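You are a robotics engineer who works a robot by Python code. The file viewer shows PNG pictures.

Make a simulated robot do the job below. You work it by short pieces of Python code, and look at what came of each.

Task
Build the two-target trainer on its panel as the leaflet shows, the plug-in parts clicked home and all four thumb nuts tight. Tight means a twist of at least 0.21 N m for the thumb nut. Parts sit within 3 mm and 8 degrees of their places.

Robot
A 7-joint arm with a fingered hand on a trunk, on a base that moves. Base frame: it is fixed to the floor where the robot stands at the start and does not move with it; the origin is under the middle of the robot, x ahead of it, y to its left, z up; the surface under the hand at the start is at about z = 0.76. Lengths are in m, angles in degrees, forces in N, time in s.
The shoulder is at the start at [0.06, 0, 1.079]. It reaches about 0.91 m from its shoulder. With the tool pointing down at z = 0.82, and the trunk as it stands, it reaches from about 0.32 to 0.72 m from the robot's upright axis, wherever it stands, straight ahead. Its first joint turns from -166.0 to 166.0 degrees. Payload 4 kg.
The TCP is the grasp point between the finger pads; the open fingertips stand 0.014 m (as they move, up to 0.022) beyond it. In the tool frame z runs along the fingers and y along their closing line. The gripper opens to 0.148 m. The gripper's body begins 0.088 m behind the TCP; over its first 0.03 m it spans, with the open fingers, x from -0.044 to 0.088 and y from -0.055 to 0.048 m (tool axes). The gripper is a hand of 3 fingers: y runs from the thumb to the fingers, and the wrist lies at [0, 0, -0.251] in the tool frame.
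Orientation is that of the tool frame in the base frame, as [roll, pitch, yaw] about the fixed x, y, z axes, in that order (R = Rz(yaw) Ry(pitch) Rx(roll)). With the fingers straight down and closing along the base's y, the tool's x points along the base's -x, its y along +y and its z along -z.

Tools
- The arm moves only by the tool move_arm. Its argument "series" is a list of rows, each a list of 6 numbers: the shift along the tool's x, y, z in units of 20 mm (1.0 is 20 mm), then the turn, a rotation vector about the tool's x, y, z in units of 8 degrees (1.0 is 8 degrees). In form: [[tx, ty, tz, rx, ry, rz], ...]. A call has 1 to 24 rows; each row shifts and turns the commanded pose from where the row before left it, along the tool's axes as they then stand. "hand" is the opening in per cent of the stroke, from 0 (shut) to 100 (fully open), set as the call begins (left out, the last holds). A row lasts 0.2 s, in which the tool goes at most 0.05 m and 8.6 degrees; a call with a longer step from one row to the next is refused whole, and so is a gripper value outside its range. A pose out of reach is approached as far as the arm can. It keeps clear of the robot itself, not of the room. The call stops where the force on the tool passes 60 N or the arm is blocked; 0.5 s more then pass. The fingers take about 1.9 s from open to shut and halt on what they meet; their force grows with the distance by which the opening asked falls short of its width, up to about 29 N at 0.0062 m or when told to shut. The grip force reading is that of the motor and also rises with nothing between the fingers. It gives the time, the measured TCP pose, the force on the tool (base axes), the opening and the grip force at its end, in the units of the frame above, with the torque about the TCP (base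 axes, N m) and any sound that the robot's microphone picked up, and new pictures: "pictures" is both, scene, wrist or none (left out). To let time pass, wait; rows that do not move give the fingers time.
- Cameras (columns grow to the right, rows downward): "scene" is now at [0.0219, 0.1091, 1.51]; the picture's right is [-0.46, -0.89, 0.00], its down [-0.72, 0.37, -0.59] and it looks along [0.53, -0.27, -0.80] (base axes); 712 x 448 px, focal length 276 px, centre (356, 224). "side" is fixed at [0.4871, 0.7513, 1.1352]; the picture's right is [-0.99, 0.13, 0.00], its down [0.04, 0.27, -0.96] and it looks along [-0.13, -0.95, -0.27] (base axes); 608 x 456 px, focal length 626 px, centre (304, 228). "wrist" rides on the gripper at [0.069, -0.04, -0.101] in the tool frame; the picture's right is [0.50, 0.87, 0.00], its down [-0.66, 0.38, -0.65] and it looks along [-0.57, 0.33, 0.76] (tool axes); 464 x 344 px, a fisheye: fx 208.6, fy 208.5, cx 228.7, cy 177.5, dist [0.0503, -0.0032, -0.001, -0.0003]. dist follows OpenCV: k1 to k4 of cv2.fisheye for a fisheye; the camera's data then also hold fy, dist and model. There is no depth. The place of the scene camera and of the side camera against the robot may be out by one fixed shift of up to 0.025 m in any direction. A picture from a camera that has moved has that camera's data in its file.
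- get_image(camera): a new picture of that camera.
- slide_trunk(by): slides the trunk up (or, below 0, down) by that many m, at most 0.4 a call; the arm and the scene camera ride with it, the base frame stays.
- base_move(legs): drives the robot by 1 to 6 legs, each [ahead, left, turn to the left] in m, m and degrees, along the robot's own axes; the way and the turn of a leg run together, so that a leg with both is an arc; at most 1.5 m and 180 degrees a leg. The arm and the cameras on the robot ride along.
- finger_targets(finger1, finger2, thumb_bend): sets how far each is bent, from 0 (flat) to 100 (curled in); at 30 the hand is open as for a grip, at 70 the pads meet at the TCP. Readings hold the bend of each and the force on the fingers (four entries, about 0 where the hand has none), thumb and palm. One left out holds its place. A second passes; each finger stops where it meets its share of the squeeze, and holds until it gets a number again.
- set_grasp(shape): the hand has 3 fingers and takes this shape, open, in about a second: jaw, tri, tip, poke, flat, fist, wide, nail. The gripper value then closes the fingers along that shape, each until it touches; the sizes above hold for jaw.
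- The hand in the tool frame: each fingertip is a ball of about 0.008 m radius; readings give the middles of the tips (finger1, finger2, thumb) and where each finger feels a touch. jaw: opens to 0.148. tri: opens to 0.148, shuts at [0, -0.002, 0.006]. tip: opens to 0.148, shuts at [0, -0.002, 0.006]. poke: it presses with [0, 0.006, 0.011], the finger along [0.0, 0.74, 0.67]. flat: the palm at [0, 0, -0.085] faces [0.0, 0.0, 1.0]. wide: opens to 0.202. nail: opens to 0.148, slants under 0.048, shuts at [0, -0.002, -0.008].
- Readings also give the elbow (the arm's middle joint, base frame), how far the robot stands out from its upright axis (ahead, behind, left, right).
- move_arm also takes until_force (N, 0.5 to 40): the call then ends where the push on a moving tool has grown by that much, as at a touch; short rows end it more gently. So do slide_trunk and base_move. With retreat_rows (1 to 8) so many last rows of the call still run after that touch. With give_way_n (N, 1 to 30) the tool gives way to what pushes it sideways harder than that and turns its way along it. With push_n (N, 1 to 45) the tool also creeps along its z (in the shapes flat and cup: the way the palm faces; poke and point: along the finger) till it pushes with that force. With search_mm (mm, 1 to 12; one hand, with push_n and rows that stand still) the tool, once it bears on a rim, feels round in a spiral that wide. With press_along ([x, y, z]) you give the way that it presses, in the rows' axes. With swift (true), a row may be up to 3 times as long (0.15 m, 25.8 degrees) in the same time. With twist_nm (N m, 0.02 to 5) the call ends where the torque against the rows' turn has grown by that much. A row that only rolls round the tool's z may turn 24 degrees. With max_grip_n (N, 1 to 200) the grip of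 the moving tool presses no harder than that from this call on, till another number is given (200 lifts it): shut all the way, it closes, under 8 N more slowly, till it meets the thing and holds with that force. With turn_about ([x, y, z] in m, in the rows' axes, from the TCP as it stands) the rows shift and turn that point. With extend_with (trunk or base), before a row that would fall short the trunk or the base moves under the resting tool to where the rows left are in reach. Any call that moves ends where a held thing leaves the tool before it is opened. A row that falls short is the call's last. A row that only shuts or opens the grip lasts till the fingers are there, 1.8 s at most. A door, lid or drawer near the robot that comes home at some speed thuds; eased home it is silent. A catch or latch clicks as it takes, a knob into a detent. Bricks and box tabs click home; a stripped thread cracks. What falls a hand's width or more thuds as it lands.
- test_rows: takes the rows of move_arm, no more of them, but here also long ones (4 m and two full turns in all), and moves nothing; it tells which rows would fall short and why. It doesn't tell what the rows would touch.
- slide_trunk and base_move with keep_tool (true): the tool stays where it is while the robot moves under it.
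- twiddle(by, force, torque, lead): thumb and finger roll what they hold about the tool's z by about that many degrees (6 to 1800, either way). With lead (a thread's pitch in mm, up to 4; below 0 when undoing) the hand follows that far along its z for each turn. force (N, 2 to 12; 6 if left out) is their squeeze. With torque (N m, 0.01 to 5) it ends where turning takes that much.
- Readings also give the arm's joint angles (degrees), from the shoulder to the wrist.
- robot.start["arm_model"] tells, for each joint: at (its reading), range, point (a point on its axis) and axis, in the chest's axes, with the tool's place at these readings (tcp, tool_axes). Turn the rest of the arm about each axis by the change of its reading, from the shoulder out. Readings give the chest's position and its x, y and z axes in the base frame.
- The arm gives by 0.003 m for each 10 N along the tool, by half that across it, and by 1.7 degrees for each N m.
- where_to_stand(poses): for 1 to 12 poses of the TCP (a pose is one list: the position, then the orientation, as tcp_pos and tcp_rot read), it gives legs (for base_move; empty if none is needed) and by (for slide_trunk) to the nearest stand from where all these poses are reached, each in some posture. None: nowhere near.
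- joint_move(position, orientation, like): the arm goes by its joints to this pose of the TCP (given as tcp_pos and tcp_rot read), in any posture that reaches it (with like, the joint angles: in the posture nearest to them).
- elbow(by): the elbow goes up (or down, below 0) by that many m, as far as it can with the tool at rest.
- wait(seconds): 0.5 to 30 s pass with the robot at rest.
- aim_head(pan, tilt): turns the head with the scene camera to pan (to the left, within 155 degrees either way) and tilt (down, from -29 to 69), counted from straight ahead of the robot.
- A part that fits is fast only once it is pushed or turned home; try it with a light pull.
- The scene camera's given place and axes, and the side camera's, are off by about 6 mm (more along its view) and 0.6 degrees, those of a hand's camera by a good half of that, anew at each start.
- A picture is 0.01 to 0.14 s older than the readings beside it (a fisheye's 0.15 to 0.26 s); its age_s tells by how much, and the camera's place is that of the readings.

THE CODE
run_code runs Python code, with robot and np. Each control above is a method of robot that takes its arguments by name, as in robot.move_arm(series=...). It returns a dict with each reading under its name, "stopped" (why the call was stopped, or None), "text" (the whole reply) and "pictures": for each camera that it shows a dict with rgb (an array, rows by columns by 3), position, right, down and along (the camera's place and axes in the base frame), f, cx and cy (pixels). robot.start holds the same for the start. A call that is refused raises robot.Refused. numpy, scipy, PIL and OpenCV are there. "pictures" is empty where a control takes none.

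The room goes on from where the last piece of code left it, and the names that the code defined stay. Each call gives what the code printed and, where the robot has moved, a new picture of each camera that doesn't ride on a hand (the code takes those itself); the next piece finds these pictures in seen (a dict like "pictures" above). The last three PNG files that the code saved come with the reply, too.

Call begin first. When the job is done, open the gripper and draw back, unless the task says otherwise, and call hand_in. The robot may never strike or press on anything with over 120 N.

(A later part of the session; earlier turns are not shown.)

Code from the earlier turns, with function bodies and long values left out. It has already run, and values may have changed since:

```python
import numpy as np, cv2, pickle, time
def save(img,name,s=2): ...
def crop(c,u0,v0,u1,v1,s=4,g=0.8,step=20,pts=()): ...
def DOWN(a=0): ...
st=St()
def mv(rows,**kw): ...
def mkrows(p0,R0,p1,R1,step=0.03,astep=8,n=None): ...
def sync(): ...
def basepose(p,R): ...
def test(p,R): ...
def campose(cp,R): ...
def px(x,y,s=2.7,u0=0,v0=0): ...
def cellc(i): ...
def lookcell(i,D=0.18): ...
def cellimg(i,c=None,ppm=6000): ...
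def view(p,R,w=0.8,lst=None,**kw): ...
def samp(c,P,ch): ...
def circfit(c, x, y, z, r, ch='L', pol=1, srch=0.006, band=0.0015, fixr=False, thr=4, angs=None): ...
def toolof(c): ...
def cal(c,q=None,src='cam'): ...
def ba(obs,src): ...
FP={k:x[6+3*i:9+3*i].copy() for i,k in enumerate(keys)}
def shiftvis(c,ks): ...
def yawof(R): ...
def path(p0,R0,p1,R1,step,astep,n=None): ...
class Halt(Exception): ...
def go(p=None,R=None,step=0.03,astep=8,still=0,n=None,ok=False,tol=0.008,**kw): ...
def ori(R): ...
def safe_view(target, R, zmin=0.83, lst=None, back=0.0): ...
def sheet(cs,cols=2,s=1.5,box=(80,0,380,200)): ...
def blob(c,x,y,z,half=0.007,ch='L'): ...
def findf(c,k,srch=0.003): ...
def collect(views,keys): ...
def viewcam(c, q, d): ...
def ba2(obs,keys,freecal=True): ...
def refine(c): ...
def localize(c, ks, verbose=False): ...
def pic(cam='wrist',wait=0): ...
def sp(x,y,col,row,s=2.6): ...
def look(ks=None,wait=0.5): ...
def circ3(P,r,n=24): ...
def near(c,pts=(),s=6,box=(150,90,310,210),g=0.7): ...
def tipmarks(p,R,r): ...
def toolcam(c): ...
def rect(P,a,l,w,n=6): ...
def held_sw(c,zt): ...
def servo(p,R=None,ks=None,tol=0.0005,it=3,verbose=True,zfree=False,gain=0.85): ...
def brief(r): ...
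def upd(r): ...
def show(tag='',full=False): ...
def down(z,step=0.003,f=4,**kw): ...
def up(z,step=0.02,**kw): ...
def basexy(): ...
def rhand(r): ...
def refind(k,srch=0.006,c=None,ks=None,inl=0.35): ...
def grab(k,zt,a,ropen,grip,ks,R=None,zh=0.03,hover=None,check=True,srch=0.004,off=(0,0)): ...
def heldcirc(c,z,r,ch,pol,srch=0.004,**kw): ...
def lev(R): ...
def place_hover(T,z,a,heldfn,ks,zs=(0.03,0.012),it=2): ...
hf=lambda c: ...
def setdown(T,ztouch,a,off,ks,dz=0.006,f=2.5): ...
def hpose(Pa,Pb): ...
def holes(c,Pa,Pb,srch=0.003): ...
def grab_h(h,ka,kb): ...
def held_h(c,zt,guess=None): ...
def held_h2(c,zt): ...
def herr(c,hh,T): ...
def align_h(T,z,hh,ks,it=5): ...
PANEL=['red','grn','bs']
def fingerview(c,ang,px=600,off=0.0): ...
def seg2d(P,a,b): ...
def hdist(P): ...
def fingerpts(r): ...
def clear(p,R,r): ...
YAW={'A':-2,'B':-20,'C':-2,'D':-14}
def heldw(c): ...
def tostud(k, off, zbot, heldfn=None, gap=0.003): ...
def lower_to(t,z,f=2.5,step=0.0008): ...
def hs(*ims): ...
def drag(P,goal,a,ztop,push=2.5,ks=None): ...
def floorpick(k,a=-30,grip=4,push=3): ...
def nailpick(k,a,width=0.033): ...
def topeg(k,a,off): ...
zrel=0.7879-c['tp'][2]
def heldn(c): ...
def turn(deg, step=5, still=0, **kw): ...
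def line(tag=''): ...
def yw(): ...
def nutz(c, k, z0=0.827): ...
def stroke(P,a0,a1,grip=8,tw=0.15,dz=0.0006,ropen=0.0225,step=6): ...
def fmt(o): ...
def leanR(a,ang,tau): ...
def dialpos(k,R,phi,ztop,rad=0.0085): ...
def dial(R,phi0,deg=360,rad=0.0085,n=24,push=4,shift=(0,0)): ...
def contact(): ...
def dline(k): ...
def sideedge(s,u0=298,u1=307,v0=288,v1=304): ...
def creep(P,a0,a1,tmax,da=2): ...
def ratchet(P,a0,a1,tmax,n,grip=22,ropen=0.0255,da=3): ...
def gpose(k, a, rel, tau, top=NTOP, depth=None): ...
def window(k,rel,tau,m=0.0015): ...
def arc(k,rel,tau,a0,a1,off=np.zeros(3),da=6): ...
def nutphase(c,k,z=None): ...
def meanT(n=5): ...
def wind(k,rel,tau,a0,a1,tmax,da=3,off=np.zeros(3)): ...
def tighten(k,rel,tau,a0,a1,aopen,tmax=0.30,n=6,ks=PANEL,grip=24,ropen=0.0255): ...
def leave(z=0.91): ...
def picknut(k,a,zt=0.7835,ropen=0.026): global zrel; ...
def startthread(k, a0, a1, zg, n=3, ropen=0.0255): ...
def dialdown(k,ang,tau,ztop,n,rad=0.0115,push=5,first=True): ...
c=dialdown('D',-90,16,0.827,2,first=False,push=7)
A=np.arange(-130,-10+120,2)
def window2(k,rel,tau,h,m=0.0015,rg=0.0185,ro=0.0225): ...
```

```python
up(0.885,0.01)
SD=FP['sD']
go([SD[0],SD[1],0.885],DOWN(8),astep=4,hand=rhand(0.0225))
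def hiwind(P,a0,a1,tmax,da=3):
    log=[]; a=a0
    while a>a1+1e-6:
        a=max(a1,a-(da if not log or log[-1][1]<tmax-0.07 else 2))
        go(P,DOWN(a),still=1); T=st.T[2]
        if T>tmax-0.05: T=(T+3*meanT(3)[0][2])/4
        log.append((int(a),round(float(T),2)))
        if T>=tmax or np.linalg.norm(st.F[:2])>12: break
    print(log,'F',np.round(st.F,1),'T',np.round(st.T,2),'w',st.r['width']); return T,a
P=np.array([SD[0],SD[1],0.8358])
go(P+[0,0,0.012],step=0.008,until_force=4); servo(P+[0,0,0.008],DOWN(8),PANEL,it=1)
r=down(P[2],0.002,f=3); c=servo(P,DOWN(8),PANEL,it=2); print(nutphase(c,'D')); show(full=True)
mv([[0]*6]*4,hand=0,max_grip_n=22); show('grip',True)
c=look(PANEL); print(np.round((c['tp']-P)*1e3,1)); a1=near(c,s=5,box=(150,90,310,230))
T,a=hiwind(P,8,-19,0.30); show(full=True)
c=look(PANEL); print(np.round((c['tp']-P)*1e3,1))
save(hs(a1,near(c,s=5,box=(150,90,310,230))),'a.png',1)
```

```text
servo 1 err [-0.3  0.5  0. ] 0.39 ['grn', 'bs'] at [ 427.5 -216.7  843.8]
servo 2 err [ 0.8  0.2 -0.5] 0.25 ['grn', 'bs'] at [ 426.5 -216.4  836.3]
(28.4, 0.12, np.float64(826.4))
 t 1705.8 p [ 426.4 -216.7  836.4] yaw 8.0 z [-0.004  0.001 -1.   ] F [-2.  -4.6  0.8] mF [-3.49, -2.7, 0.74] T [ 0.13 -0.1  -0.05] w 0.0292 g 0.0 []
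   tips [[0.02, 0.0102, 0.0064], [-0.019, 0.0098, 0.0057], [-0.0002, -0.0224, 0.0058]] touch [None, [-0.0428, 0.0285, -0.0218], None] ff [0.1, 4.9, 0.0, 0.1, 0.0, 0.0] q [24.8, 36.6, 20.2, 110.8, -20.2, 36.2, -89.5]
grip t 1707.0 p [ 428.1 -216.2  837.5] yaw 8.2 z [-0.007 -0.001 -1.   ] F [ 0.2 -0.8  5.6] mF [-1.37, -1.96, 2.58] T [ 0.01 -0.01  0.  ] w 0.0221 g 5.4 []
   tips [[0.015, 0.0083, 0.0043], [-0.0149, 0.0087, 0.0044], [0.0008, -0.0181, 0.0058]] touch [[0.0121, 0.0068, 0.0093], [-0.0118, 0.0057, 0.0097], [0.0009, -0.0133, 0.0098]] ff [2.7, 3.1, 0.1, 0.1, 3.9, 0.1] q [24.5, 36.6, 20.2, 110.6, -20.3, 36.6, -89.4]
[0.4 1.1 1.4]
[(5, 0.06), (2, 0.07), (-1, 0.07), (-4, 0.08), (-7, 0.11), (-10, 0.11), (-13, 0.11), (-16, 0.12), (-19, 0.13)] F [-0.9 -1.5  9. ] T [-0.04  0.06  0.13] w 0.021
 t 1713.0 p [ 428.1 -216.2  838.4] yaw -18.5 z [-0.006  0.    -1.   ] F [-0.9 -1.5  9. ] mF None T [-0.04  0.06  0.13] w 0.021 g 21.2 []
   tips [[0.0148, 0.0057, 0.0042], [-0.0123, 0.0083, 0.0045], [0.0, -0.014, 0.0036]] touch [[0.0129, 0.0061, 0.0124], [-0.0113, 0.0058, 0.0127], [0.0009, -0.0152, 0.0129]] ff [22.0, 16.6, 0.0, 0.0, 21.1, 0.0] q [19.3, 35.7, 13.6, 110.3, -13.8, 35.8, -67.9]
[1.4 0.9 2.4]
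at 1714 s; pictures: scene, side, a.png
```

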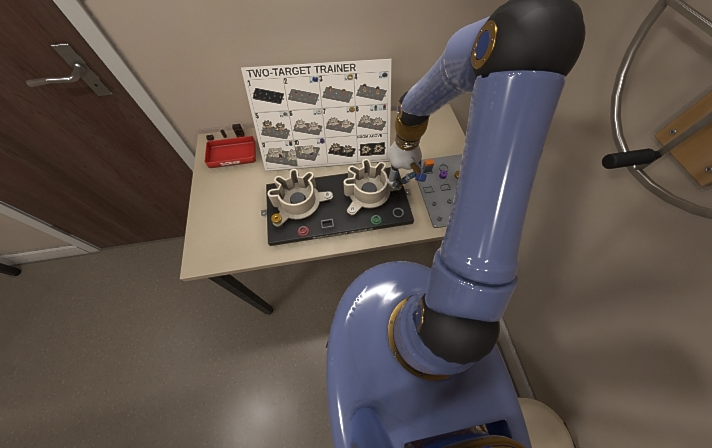

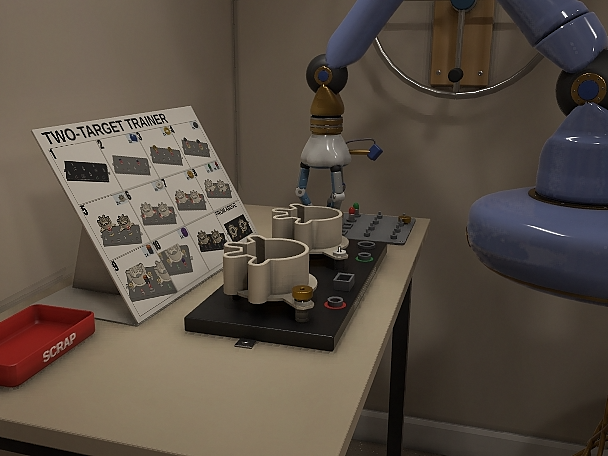

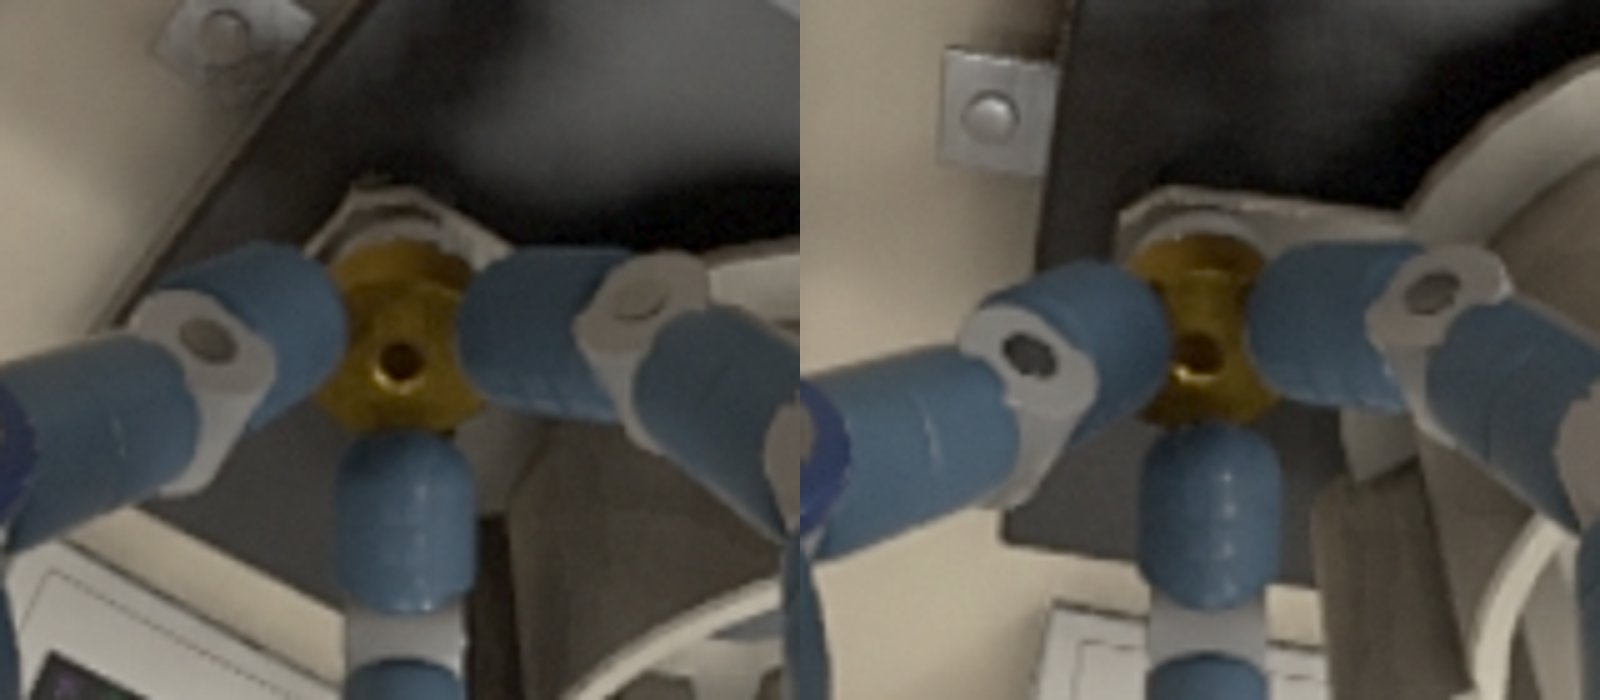

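```python
go(P,DOWN(-12),astep=3); mv([[0]*6]*3,hand=rhand(0.0255)); show(full=True)
c=look(PANEL); st.cp=c['tp'].copy(); print(nutphase(c,'D'))
NTOP=0.8263
def gpose(k,a,rel,tau,top=0.8263,depth=None):
    R=leanR(a,a+rel,tau)
    hi=max((R@np.array([0.02*np.cos(x),0.02*np.sin(x),0]))[2] for x in np.radians([30,150,270]))
    C=np.array([*FP['s'+k][:2],top-(0.0025+hi if depth is None else depth)])
    return C-R@np.array([0,0,0.0065]),R
for tau in (10,12):
  for rel in (225,240,255):
    print(tau,rel,'g',' '.join('%d:%.0f'%(a,1e3*clear(*gpose('D',a,rel,tau),0.0185)) for a in range(-35,30,5)),'| o',' '.join('%d:%.0f'%(a,1e3*clear(*gpose('D',a,rel,tau),0.0255)) for a in range(-35,30,5)))
```

```text
t 1716.4 p [ 426.8 -214.6  838.3] yaw -11.8 z [-0.011 -0.001 -1.   ] F [-0.1 -0.6  0.3] mF [-0.2, 0.33, 0.22] T [-0.    0.03  0.  ] w 0.0363 g 0.0 []
   tips [[0.0229, 0.0138, 0.0057], [-0.0219, 0.013, 0.0062], [-0.0001, -0.0262, 0.0066]] touch None ff [0.1, 0.0, 0.0, 0.1, 0.0, 0.0] q [20.6, 35.9, 15.4, 110.3, -15.4, 36.4, -73.3]
(9.9, 0.14, np.float64(826.4))
10 225 g -35:-4 -30:-0 -25:4 -20:8 -15:12 -10:13 -5:10 0:9 5:8 10:7 15:7 20:7 25:5 | o -35:-6 -30:-2 -25:2 -20:6 -15:10 -10:9 -5:6 0:4 5:3 10:2 15:2 20:2 25:2
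10 240 g -35:-2 -30:1 -25:5 -20:9 -15:12 -10:13 -5:11 0:9 5:7 10:7 15:6 20:6 25:6 | o -35:-5 -30:-1 -25:3 -20:6 -15:10 -10:10 -5:7 0:4 5:3 10:2 15:1 20:1 25:1
10 255 g -35:-1 -30:2 -25:6 -20:9 -15:13 -10:13 -5:11 0:8 5:7 10:5 15:5 20:5 25:5 | o -35:-4 -30:-0 -25:3 -20:7 -15:10 -10:10 -5:7 0:4 5:2 10:1 15:0 20:-0 25:0
12 225 g -35:-3 -30:1 -25:5 -20:9 -15:12 -10:14 -5:12 0:10 5:9 10:9 15:8 20:8 25:6 | o -35:-6 -30:-1 -25:3 -20:6 -15:10 -10:10 -5:8 0:6 5:4 10:4 15:3 20:3 25:3
12 240 g -35:-1 -30:2 -25:6 -20:10 -15:13 -10:14 -5:12 0:10 5:9 10:8 15:7 20:7 25:7 | o -35:-4 -30:-0 -25:4 -20:7 -15:11 -10:11 -5:8 0:6 5:4 10:3 15:2 20:2 25:2
12 255 g -35:0 -30:4 -25:7 -20:10 -15:13 -10:14 -5:12 0:10 5:8 10:7 15:6 20:6 25:6 | o -35:-3 -30:1 -25:4 -20:7 -15:11 -10:11 -5:8 0:5 5:3 10:2 15:1 20:1 25:1
at 1717 s; pictures: scene, side
```

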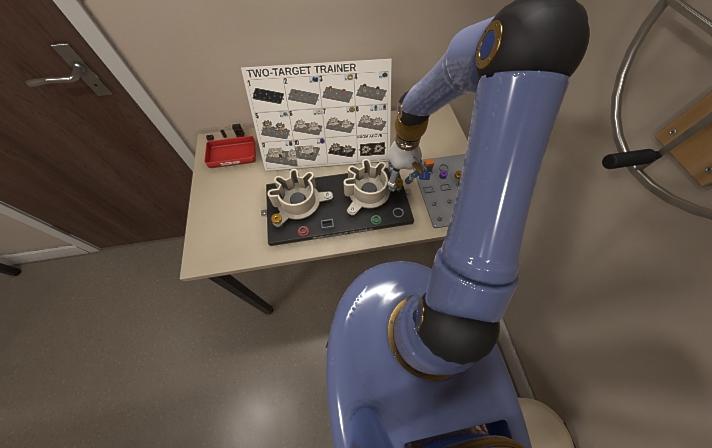

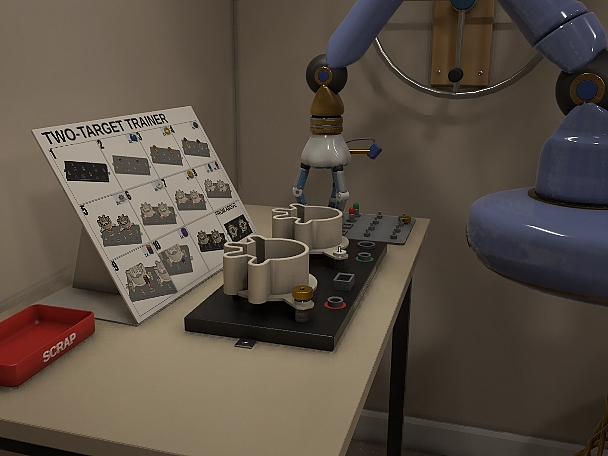

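```python
p,R=gpose('D',-12,232,10)
go(p+[0,0,0.009],R,astep=3); go(p,R,step=0.003,until_force=3.5)
servo(p,R,PANEL,it=2)
arc('D',232,10,-12,3)
tighten('D',232,10,3,-23,-18,n=6)
```

```text
servo 2 err [ 1.1 -1.1  0. ] 0.22 ['grn', 'bs'] at [ 425.3 -215.8  827. ]
start [0.2 0.1 0. ] phase (10.8, 0.11, np.float64(826.4)) ff 0.1
[(0, 0.02), (-3, 0.04), (-6, 0.03), (-9, 0.13), (-12, 0.11), (-15, 0.12), (-18, 0.14), (-21, 0.18), (-23, 0.16)] F [-1.1 -0.7 -0.5] T [-0.02  0.08  0.16]
unwound to -14 -0.03
start [ 0.2  0.3 -0.1] phase (22.2, 0.1, np.float64(826.3)) ff 0.1
[(0, 0.08), (-3, 0.18), (-6, 0.2), (-9, 0.16), (-12, 0.18), (-15, 0.24), (-17, 0.23), (-19, 0.22), (-22, 0.21), (-23, 0.24)] F [-1.1  3.6  0. ] T [-0.01  0.06  0.24]
unwound to -14 0.05
start [-0.6 -0.1 -0.1] phase (29.8, 0.06, np.float64(826.1)) ff 0.1
[(0, 0.01), (-3, 0.09), (-6, 0.14), (-9, 0.16), (-12, 0.19), (-15, 0.21), (-18, 0.25), (-20, 0.26), (-22, 0.26), (-23, 0.26)] F [-3.5 -0.1  0.4] T [-0.07  0.09  0.25]
unwound to -14 0.03
start [ 0.4  0.7 -0.9] phase (23.9, 0.1, np.float64(826.3)) ff 0.1
[(0, 0.13), (-3, 0.2), (-6, 0.22), (-9, 0.28), (-11, 0.28), (-13, 0.29), (-15, 0.29), (-17, 0.28), (-19, 0.3), (-21, 0.31)] F [-0.1  2.9 -2.9] T [-0.05  0.1   0.3 ]
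mean (array([-0.05 ,  0.079,  0.304]), array([0.028, 0.011, 0.01 ]), array([ 0.6,  3. , -4. ]))
 t 1805.5 p [ 427.  -216.7  826.7] yaw -20.4 z [ 0.142  0.091 -0.986] F [ 1.1  3.4 -4.6] mF [1.26, 2.75, -4.01] T [-0.07  0.07  0.32] w 0.0243 g 24.0 []
   tips [[0.016, 0.0089, 0.0062], [-0.015, 0.0084, 0.0046], [0.0006, -0.0189, 0.0052]] touch [[0.0114, 0.0066, 0.0063], [-0.0123, 0.0057, 0.0058], [0.0005, -0.0145, 0.0046]] ff [22.7, 23.5, 0.1, 0.0, 21.5, 0.1] q [29.0, 34.9, 19.7, 118.0, -10.9, 22.1, -72.8]
unwound to -9 -0.03
end phase (7.4, 0.12, np.float64(826.0))
at 1813 s; pictures: scene, side
```

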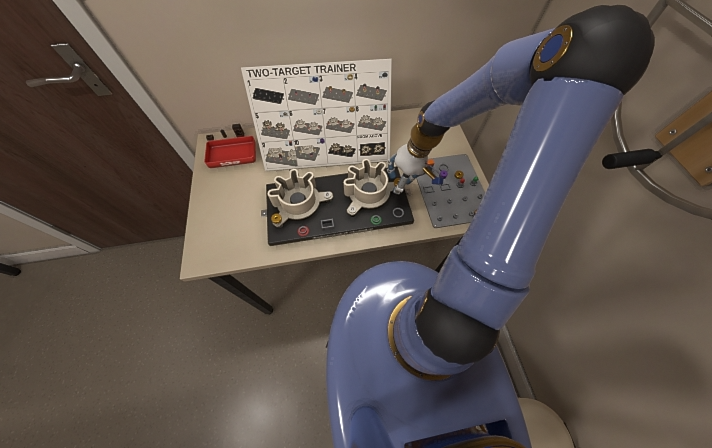

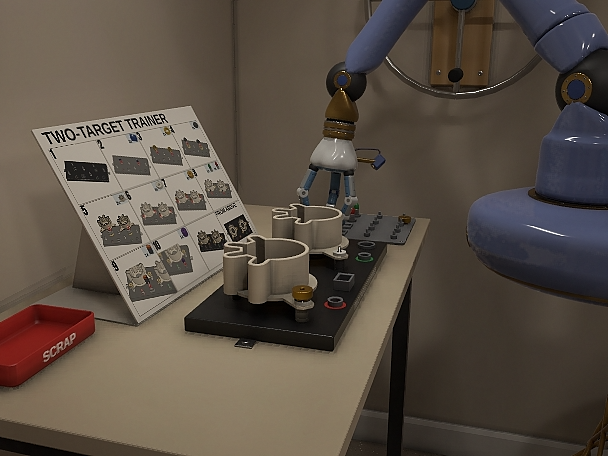

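```python
arc('D',232,10,3,-10)
leave()
P=FP['n2']; go([P[0],P[1],0.90],DOWN(-18),astep=5)
c,o=picknut('n2',-18,ropen=0.0255)
a1=near(c,s=5,box=(170,100,300,220))
YAW['C']=0
c,t=tostud('C',o,zrel-0.013,heldn,gap=0.003)
print(t)
c,r=lower_to(t,0.8298-zrel-0.003,f=2.5,step=0.0008)
print(c['tp'],nutz(c,'C'))
save(hs(a1,near(c,s=5,box=(170,100,300,220))),'a.png',1)
```

```text
n2 moved by [ 0. -0.  0.] inl 1.0 r 3.1
servo 1 err [-0.2  0.8 -0.6] 0.54 ['n2'] at [ 455.4 -434.5  814.1]
pre [ 1.   0.1 -1.2]
servo 1 err [-0.1 -0.2  0.2] 0.56 ['n2', 'bz'] at [ 455.3 -433.5  783.3]
grip t 1829.8 p [ 455.  -432.8  784.2] yaw -18.1 z [-0.001  0.009 -1.   ] F [-0.3 -0.5 -1. ] mF [-0.25, 0.14, 0.13] T [-0.01 -0.    0.02] w 0.0239 g 7.4 []
   tips [[0.016, 0.0088, 0.0054], [-0.0165, 0.0098, 0.0052], [0.0, -0.0187, 0.0057]] touch [[0.0103, 0.0071, 0.0065], [-0.0132, 0.0062, 0.006], [0.0005, -0.0133, 0.0056]] ff [6.1, 6.1, 0.0, 0.1, 6.0, 0.1] q [42.7, 54.9, 16.4, 84.1, -18.8, 44.0, -90.8]
zrel -0.003933040182228842
held (array([ 0.8,  0.7, -3.9]), np.float64(3.1), np.float64(0.94))
lifted t 1834.1 p [ 455.1 -434.6  850.2] yaw -18.1 z [ 0.001  0.009 -1.   ] F [-0.7  0.9 -0.3] mF [0.01, 0.06, -0.43] T [-0.04  0.01  0.  ] w 0.0235 g 7.1 []
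   tips [[0.016, 0.0088, 0.0054], [-0.0166, 0.0091, 0.0057], [0.0, -0.0187, 0.0057]] touch [[0.0103, 0.0067, 0.0063], [-0.0133, 0.006, 0.0055], [-0.0005, -0.0127, 0.0063]] ff [5.8, 6.1, 0.0, 0.1, 6.5, 0.1] q [43.9, 47.8, 18.3, 84.4, -16.9, 50.8, -92.0]
held (array([ 0.9,  0.7, -3.9]), np.float64(3.0), np.float64(0.97))
held (array([ 1. ,  0.7, -3.9]), np.float64(13.5), np.float64(0.74))
held (array([ 1.5,  1.1, -3.9]), np.float64(3.1), np.float64(0.92))
servo 1 err [ 0.3 -0.5  0.6] 0.41 ['grn', 'bs'] at [363.9 -66.1 874.4]
servo 1 err [-0.  -0.2 -1. ] 0.42 ['grn', 'bs'] at [364.2 -66.4 848.5]
servo 4 err [ 0.2 -0.4  1. ] 0.43 ['grn', 'bs'] at [364.  -66.2 838.4]
[ 0.3642 -0.0666  0.8394]
lowered [ 0.  -0.1  6.4]
 t 1852.5 p [364.6 -68.1 837.4] yaw -0.1 z [ 0.003  0.005 -1.   ] F [ 1.2  0.2 -0.7] mF [0.87, 0.03, 0.47] T [-0.   -0.07  0.02] w 0.024 g 10.6 []
   tips [[0.0157, 0.0097, 0.0053], [-0.0174, 0.0089, 0.005], [-0.0005, -0.0193, 0.0046]] touch [[0.0103, 0.0071, 0.0054], [-0.0137, 0.0064, 0.0052], [0.0003, -0.0136, 0.0043]] ff [8.3, 10.2, 0.0, 0.0, 9.1, 0.1] q [7.7, 30.7, 23.8, 123.6, -23.8, 29.7, -55.5]
[ 0.3643 -0.0667  0.8372] (np.float64(0.8331754531973279), -8.89650633320337e-05, np.float64(0.6527777777777778), np.float64(0.01402712944028847))
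at 1853 s; pictures: scene, side, a.png
```

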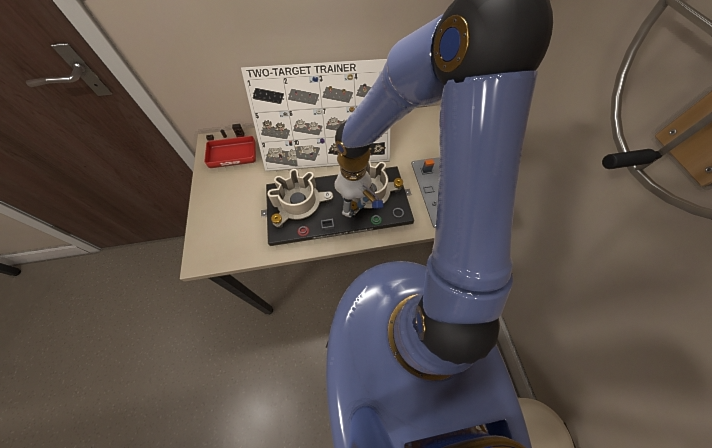

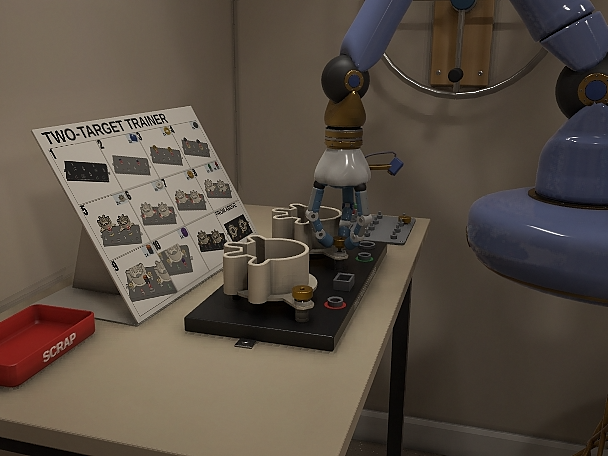

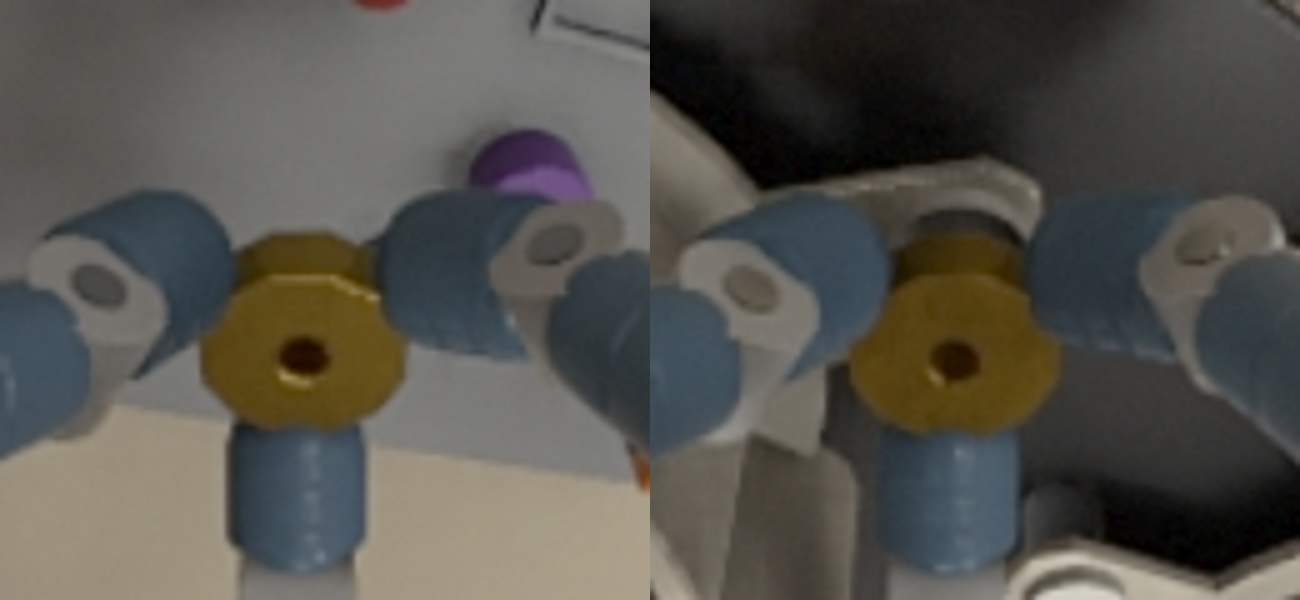

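```python
st.cp=c['tp'].copy()
go(st.cp+[0.0004,0.0001,0],step=0.001,still=3); show()
mv([[0]*6]*10,push_n=2.5); show(full=True); sync()
c=look(PANEL); o=heldn(c); print(np.round(c['tp']*1e3,1),nutz(c,'C'))
s2=pic('side')
save(hs(crop(s2,310,215,370,275,10,step=0),near(c,s=5,box=(170,100,300,220))),'a.png',1)
```

```text
t 1853.4 p [364.2 -67.8 837.5] yaw -0.1 z [ 0.003  0.005 -1.   ] F [2.4 0.8 0.8] mF [1.85, -0.44, 1.15] T [ 0.02 -0.04  0.  ] w 0.024 g 9.5 []
 t 1855.6 p [364.1 -68.  837.2] yaw 0.0 z [ 0.005  0.007 -1.   ] F [2.8 0.4 2.2] mF [2.39, -0.65, 1.43] T [ 0.03 -0.07  0.02] w 0.0244 g 9.8 []
   tips [[0.0157, 0.0097, 0.0053], [-0.0168, 0.0095, 0.0049], [-0.0002, -0.0184, 0.0052]] touch [[0.011, 0.0065, 0.0059], [-0.0125, 0.007, 0.0065], [-0.0002, -0.0133, 0.0049]] ff [7.9, 11.0, 0.0, 0.1, 8.5, 0.1] q [7.7, 30.7, 23.8, 123.8, -23.9, 29.5, -55.5]
held (array([ 1.5,  1.6, -3.9]), np.float64(3.2), np.float64(0.81))
[363.7 -66.8 836.9] (np.float64(0.832789307681975), 0.0003774541228716072, np.float64(0.6111111111111112), np.float64(0.01419722086581508))
at 1856 s; pictures: scene, side, a.png
```

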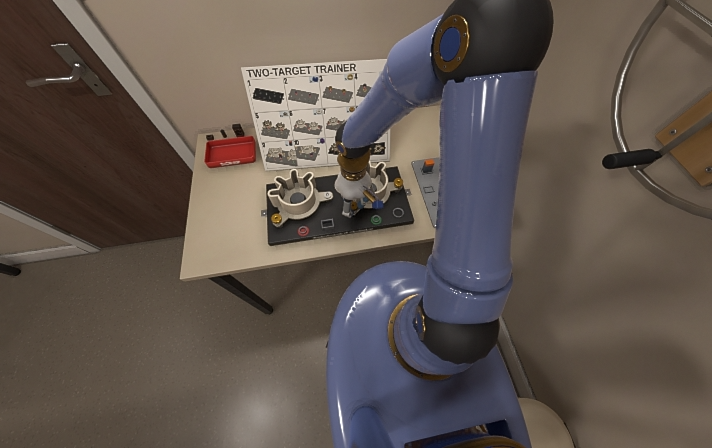

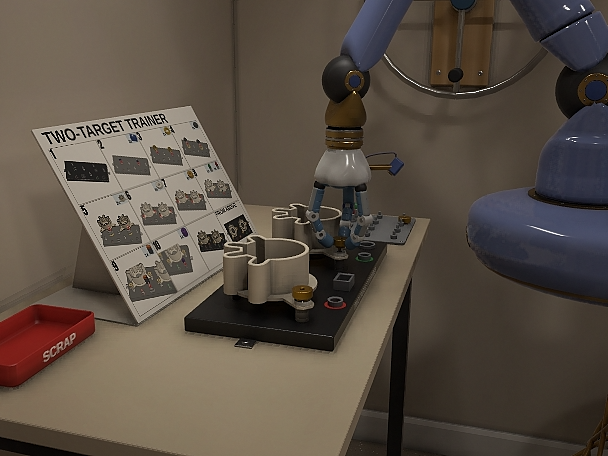

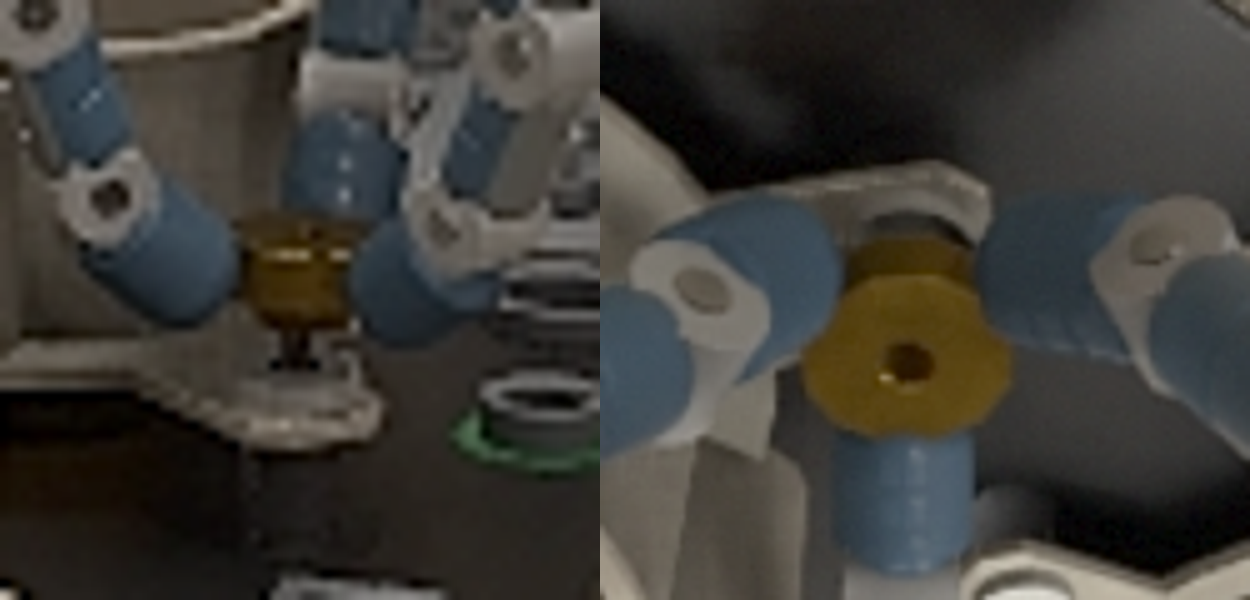

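```python
st.cp=c['tp'].copy()
go(st.cp+[0.0011,0.0002,0.0002],step=0.002,still=3); show()
mv([[0]*6]*10,push_n=2.5); show(full=True); sync()
c=look(PANEL); o=heldn(c); print(np.round(c['tp']*1e3,1),nutz(c,'C'))
```

```text
t 1857.0 p [364.2 -67.2 836.9] yaw -0.1 z [ 0.003  0.005 -1.   ] F [0.9 0.  2.4] mF [1.73, -0.2, 2.75] T [ 0.01 -0.04 -0.01] w 0.0243 g 10.0 []
 t 1859.4 p [365.7 -67.1 834.7] yaw -0.1 z [ 0.003  0.005 -1.   ] F [0.3 0.6 0.4] mF [1.34, -0.02, 0.93] T [-0.    0.01  0.03] w 0.0251 g 10.1 []
   tips [[0.017, 0.009, 0.0057], [-0.0168, 0.0095, 0.0049], [-0.0002, -0.0184, 0.0052]] touch [[0.0126, 0.0073, 0.0051], [-0.0122, 0.0067, 0.0049], [0.0003, -0.013, 0.0046]] ff [7.4, 9.9, 0.1, 0.1, 9.0, 0.0] q [7.4, 31.3, 23.5, 123.4, -24.1, 29.4, -55.3]
held (array([ 0.8,  1.7, -3.9]), np.float64(3.0), np.float64(0.79))
[365.2 -66.5 834.1] (np.float64(0.8310809421227896), 0.0002932075446643425, np.float64(0.6388888888888888), np.float64(0.013854822627794703))
at 1860 s; pictures: scene, side
```

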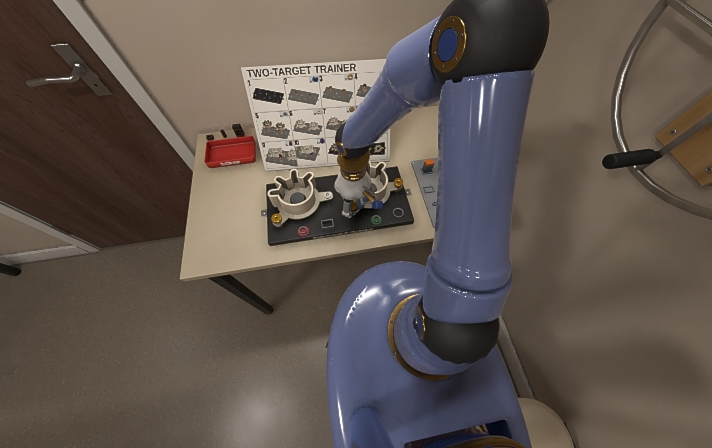

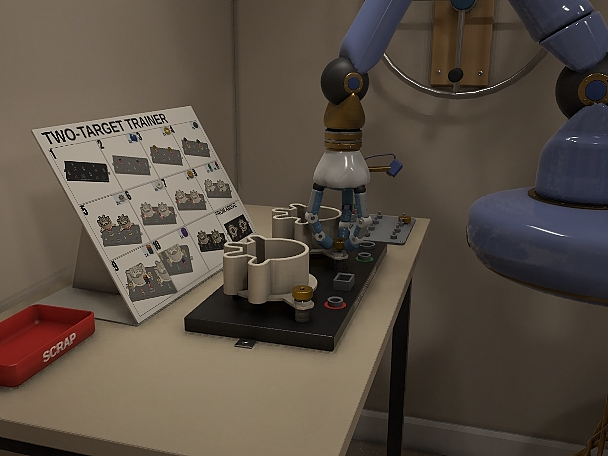

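```python
c,r=startthread('C',5,-10,0.8335)
a1=near(c,s=5,box=(150,90,310,230))
save(a1,'a.png',1)
```

```text
push t1862.9 [366.4 -68.3 832.9] yaw 0.0 F [0.6 2.4 5.1] T [ 0.02 -0.06 -0.02] w 0.0241 g 9.6 
fwd t1864.1 [366.7 -68.4 833.1] yaw -9.8 F [0.3 2.4 2. ] T [ 0.03 -0.03  0.01] w 0.0243 g 10.3 
ff 0.1 0.1 phase (10.1, 0.09, np.float64(830.4)) [-0.   1.   0.7]
fwd t1871.1 [367.1 -64.  833.5] yaw -10.3 F [ 4.2 -0.3  0.5] T [-0.01 -0.04 -0.01] w 0.024 g 9.4 
ff 0.1 0.1 phase (27.4, 0.14, np.float64(830.4)) [ 0.  -0.1 -0.1]
fwd t1878.5 [366.3 -66.1 832.4] yaw -9.7 F [-0.5 -0.1  1.5] T [-0.02 -0.01  0.02] w 0.0256 g 6.6 
ff 0.1 0.0 phase (13.9, 0.13, np.float64(830.4)) [-0.2  0.3  0.3]
fwd t1884.8 [366.  -66.1 831.9] yaw -10.2 F [-0.4  0.   3.2] T [-0.01 -0.04  0.02] w 0.0239 g 10.2 
phase (1.9, 0.1, np.float64(830.2))
pull t 1891.7 p [365.4 -64.8 833.7] yaw -2.7 z [ 0.002  0.005 -1.   ] F [-1.   0.5 -0.4] mF [-0.67, 1.32, -1.64] T [-0.    0.05  0.  ] w 0.023 g 9.7 ["stopped in row 8: the force on the tool changed by as much as was asked; the commanded pose now lies on the row's line, as far along as the tool got"]
[365.7 -65.  834.8] (np.float64(0.8305786360318105), 0.00023959633835174025, np.float64(0.6111111111111112), np.float64(0.013701583491303088))
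phase (3.9, 0.11, np.float64(829.8))
at 1894 s; pictures: scene, side, a.png
```

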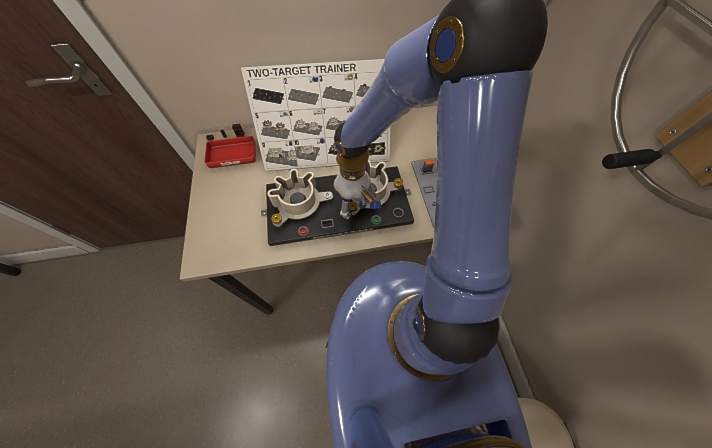

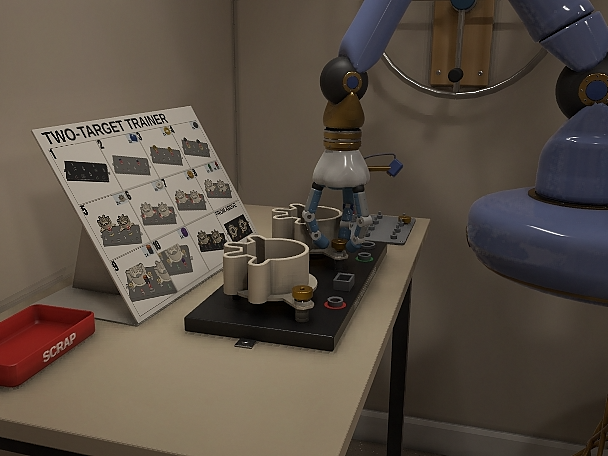

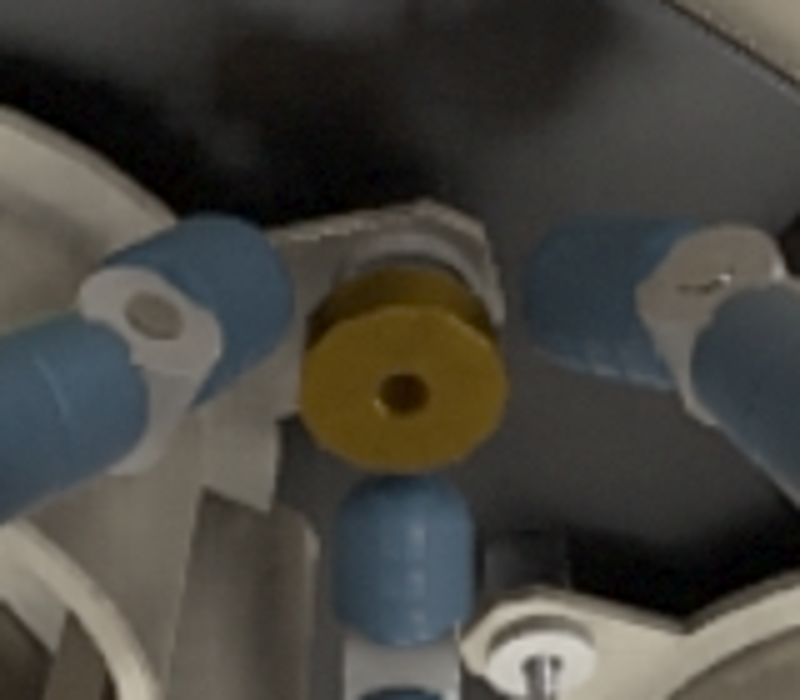

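```python
leave(0.91)
go([*FP['sC'][:2],0.91],DOWN(-70)); go(None,DOWN(-135))
R=leanR(-135,135,16); print(test(dialpos('C',R,135,0.826),R))
c=dialdown('C',135,16,0.8303,12)
print(nutphase(c,'C'),nutz(c,'C'))
c=dialdown('C',135,16,0.827,3,first=False,push=7); print(nutphase(c,'C'),nutz(c,'C'))
save(near(c,s=5,box=(150,70,310,210)),'a.png',1)
```

```text
every row is in reach
fingertips at the last pose, as now bent (base frame): [[0.334, -0.208, 0.841], [0.293, -0.223, 0.84], [0.3, -0.182, 0.83]]
clear 4.4
servo 1 err [-0.1  0.9 -2.1] 0.19 [] at [361.4 -62.  855.2]
t1911.2 [360.2 -60.  847.9] F [ 0.8 -0.1  1.6] contact [ -9.2   9.7 831.7] others False False stopped in row 10: the force on the tool changed by as much as was asked; the commanded pose now lies on the row's line, as far along as the tool got
t1913.9 [376.4 -60.2 848.6] F [-2.5  1.5  6.4] contact [  4.7   9.3 831.2] others False False 
t1915.5 [379.2 -76.3 847.6] F [-0.8  1.7  3.8] contact [  9.  -7. 831.] others False False 
t1917.2 [362.9 -77.2 845.8] F [ 2.  -1.1  5.8] contact [ -3.8  -8.9 831.3] others False False 
t1918.9 [361.2 -60.3 847.9] F [ 0.8 -2.9  6.5] contact [ -9.2   9.9 830.3] others False False 
shift [-0.0001 -0.0007]
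t1924.2 [357.1 -63.7 842. ] F [-9.7 -4.7  5. ] contact [-11.6   6.7 830.4] others True True 
t1929.5 [361.8 -60.7 847.2] F [0.7 0.1 0.5] contact None others False False 
t1934.8 [361.9 -60.7 844.3] F [-0.4  0.2  0.6] contact None others False False 
t1940.1 [362.2 -60.4 843.8] F [-0.7 -0.2  0.3] contact None others False False 
t1945.4 [360.5 -61.5 843.2] F [-1.4 -3.   7.8] contact [ -7.3   5.7 828.8] others False False 
t1950.7 [359.9 -62.4 844.8] F [-1.3 -3.4  8.4] contact [ -8.6   6.5 827.7] others False False 
t1956.1 [361.  -62.  844.4] F [-2.  -3.8  9.5] contact [ -7.9   8.3 827.4] others False False 
t1961.2 [360.6 -61.9 844.4] F [-2.2 -4.1  6.7] contact [ -8.6   8.1 827.7] others False False 
t1966.5 [359.2 -64.  843.4] F [-1.6 -5.5  8.4] contact [ -9.8   6.5 825.9] others False False 
t1971.8 [359.2 -63.9 843.5] F [-2.2 -5.2  8.1] contact [ -9.4   5.9 826.6] others False False 
t1977.0 [360.1 -62.8 843.5] F [-1.  -3.5  6.8] contact [ -9.1   6.7 826.5] others False False 
(7.6, 0.07, np.float64(826.7)) (np.float64(0.8267249531563451), -9.367639401835649e-05, np.float64(0.8888888888888888), np.float64(0.013661723212279347))
clear 4.4
servo 1 err [ 0.3 -0.3 -0.4] 0.29 [] at [361.  -60.8 850.2]
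t1984.7 [361.5 -60.8 843.6] F [ 0.7 -0.1  0.5] contact [ -9.1   7.9 825.8] others False False stopped in row 9: the force on the tool changed by as much as was asked; the commanded pose now lies on the row's line, as far along as the tool got
t1987.4 [375.6 -59.3 845.2] F [-5.8  2.1 10.3] contact [  3.2   9.9 827.4] others False False 
t1989.1 [379.  -76.7 844.4] F [0.4 0.5 2.1] contact [  8.9  -8.4 827.2] others False False 
t1990.8 [362.7 -77.4 843.4] F [ 2.4 -3.1  6.7] contact [ -4.1  -9.6 828.9] others False False 
t1992.3 [359.9 -62.9 845. ] F [-1.6 -6.5 10.9] contact [ -9.8   7.9 827.4] others False False 
shift [0.0004 0.    ]
t1997.6 [359.3 -65.4 841.1] F [ -5.3 -13.1   4.7] contact None others True False 
t2002.7 [361.5 -65.5 840. ] F [-2.  -9.6  8.5] contact None others False True 
t: 2003.7
tcp_pos: [0.3071, -0.2002, 0.8425]
tcp_rot: [163.7, 0.0, 21.3]
force: [-0.2, 3.3, 6.6]
torque: [0.05, 0.0, 0.02]
width: 0.0036
gripper_force: 0.0
shape: tip
bend: [69.0, 69.0, 69.0]
finger forces: [0.0, 0.0, 0.1, 0.0, 6.4, 0.0]
fingertips: [[0.008, 0.006, 0.0063], [-0.0088, 0.0051, 0.0059], [0.0005, -0.0069, 0.0053]]
touch: [-, -, [0.0006, -0.0078, 0.0124]]
joint angles: [-41.8, 27.7, -20.2, 130.0, -18.8, 19.1, 87.2]
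elbow: [0.1188, -0.0941, 1.3617]
joints allow a turn about the tool's z of: [160.0, -300.0]
trunk travel left (down, up): [-0.513, 0.077]
robot x, y, heading: [-0.1203, -0.1152, -23.0]
stands out: [0.471, 0.341, 0.326, 0.302]
chest position: [-0.1201, -0.1164, 1.0788]
chest axes: [[0.9197, -0.3925, 0.0004], [0.3925, 0.9197, -0.0002], [-0.0003, 0.0003, 1.0]]
head pan, tilt: [-10.0, 61.9]
stopped in row 3: the held thing left the tool; the commanded pose is now the measured one
Traceback (most recent call last):
  File "code133", line 6, in <module>
    c=dialdown('C',135,16,0.827,3,first=False,push=7); print(nutphase(c,'C'),nutz(c,'C'))
  File "code123", line 24, in dialdown
    sync(); go(st.cp+[0,0,0.035],step=0.005)
            ~~^^^^^^^^^^^^^^^^^^^^^^^^^^^^^^
Halt: stopped
at 2004 s; pictures: scene, side
```

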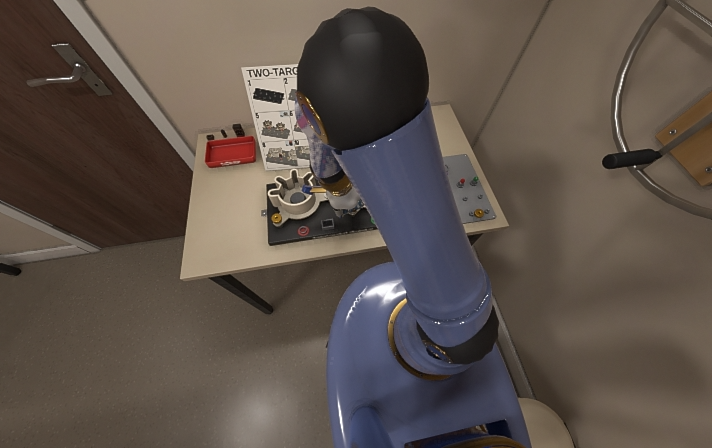

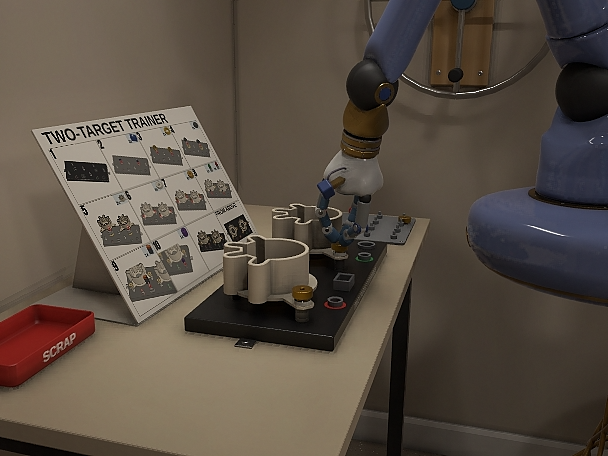

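```python
sync(); go(st.cp+[0,0,0.035],step=0.005,ok=True); show(full=True)
up(0.91,0.015)
go([*FP['sC'][:2],0.91],DOWN(-135),astep=4); go(None,DOWN(-65),hand=rhand(0.0255)); go(None,DOWN(0))
go([*FP['sC'][:2],0.86],step=0.01); c=look(PANEL); print(nutz(c,'C'),nutphase(c,'C'))
save(c['rgb'],'b.png',2); save(near(c,s=5,box=(150,70,310,210)),'a.png',1)
```

```text
t 2005.5 p [360.6 -63.4 876.5] yaw -135.2 z [ 0.197 -0.2   -0.96 ] F [-0.3  0.3 -0.6] mF None T [-0.01  0.02 -0.01] w 0.0021 g 0.0 []
   tips [[0.008, 0.0048, 0.0062], [-0.0088, 0.0051, 0.0059], [-0.0002, -0.0094, 0.006]] touch None ff [0.0, 0.1, 0.1, 0.0, 0.0, 0.0] q [-42.0, 22.0, -20.3, 129.7, -18.7, 24.8, 85.6]
(np.float64(0.8262703721224192), 0.000122451942973607, np.float64(0.8055555555555556), np.float64(0.013717512811967201)) (29.0, 0.12, np.float64(826.3))
at 2014 s; pictures: scene, side, b.png, a.png
```

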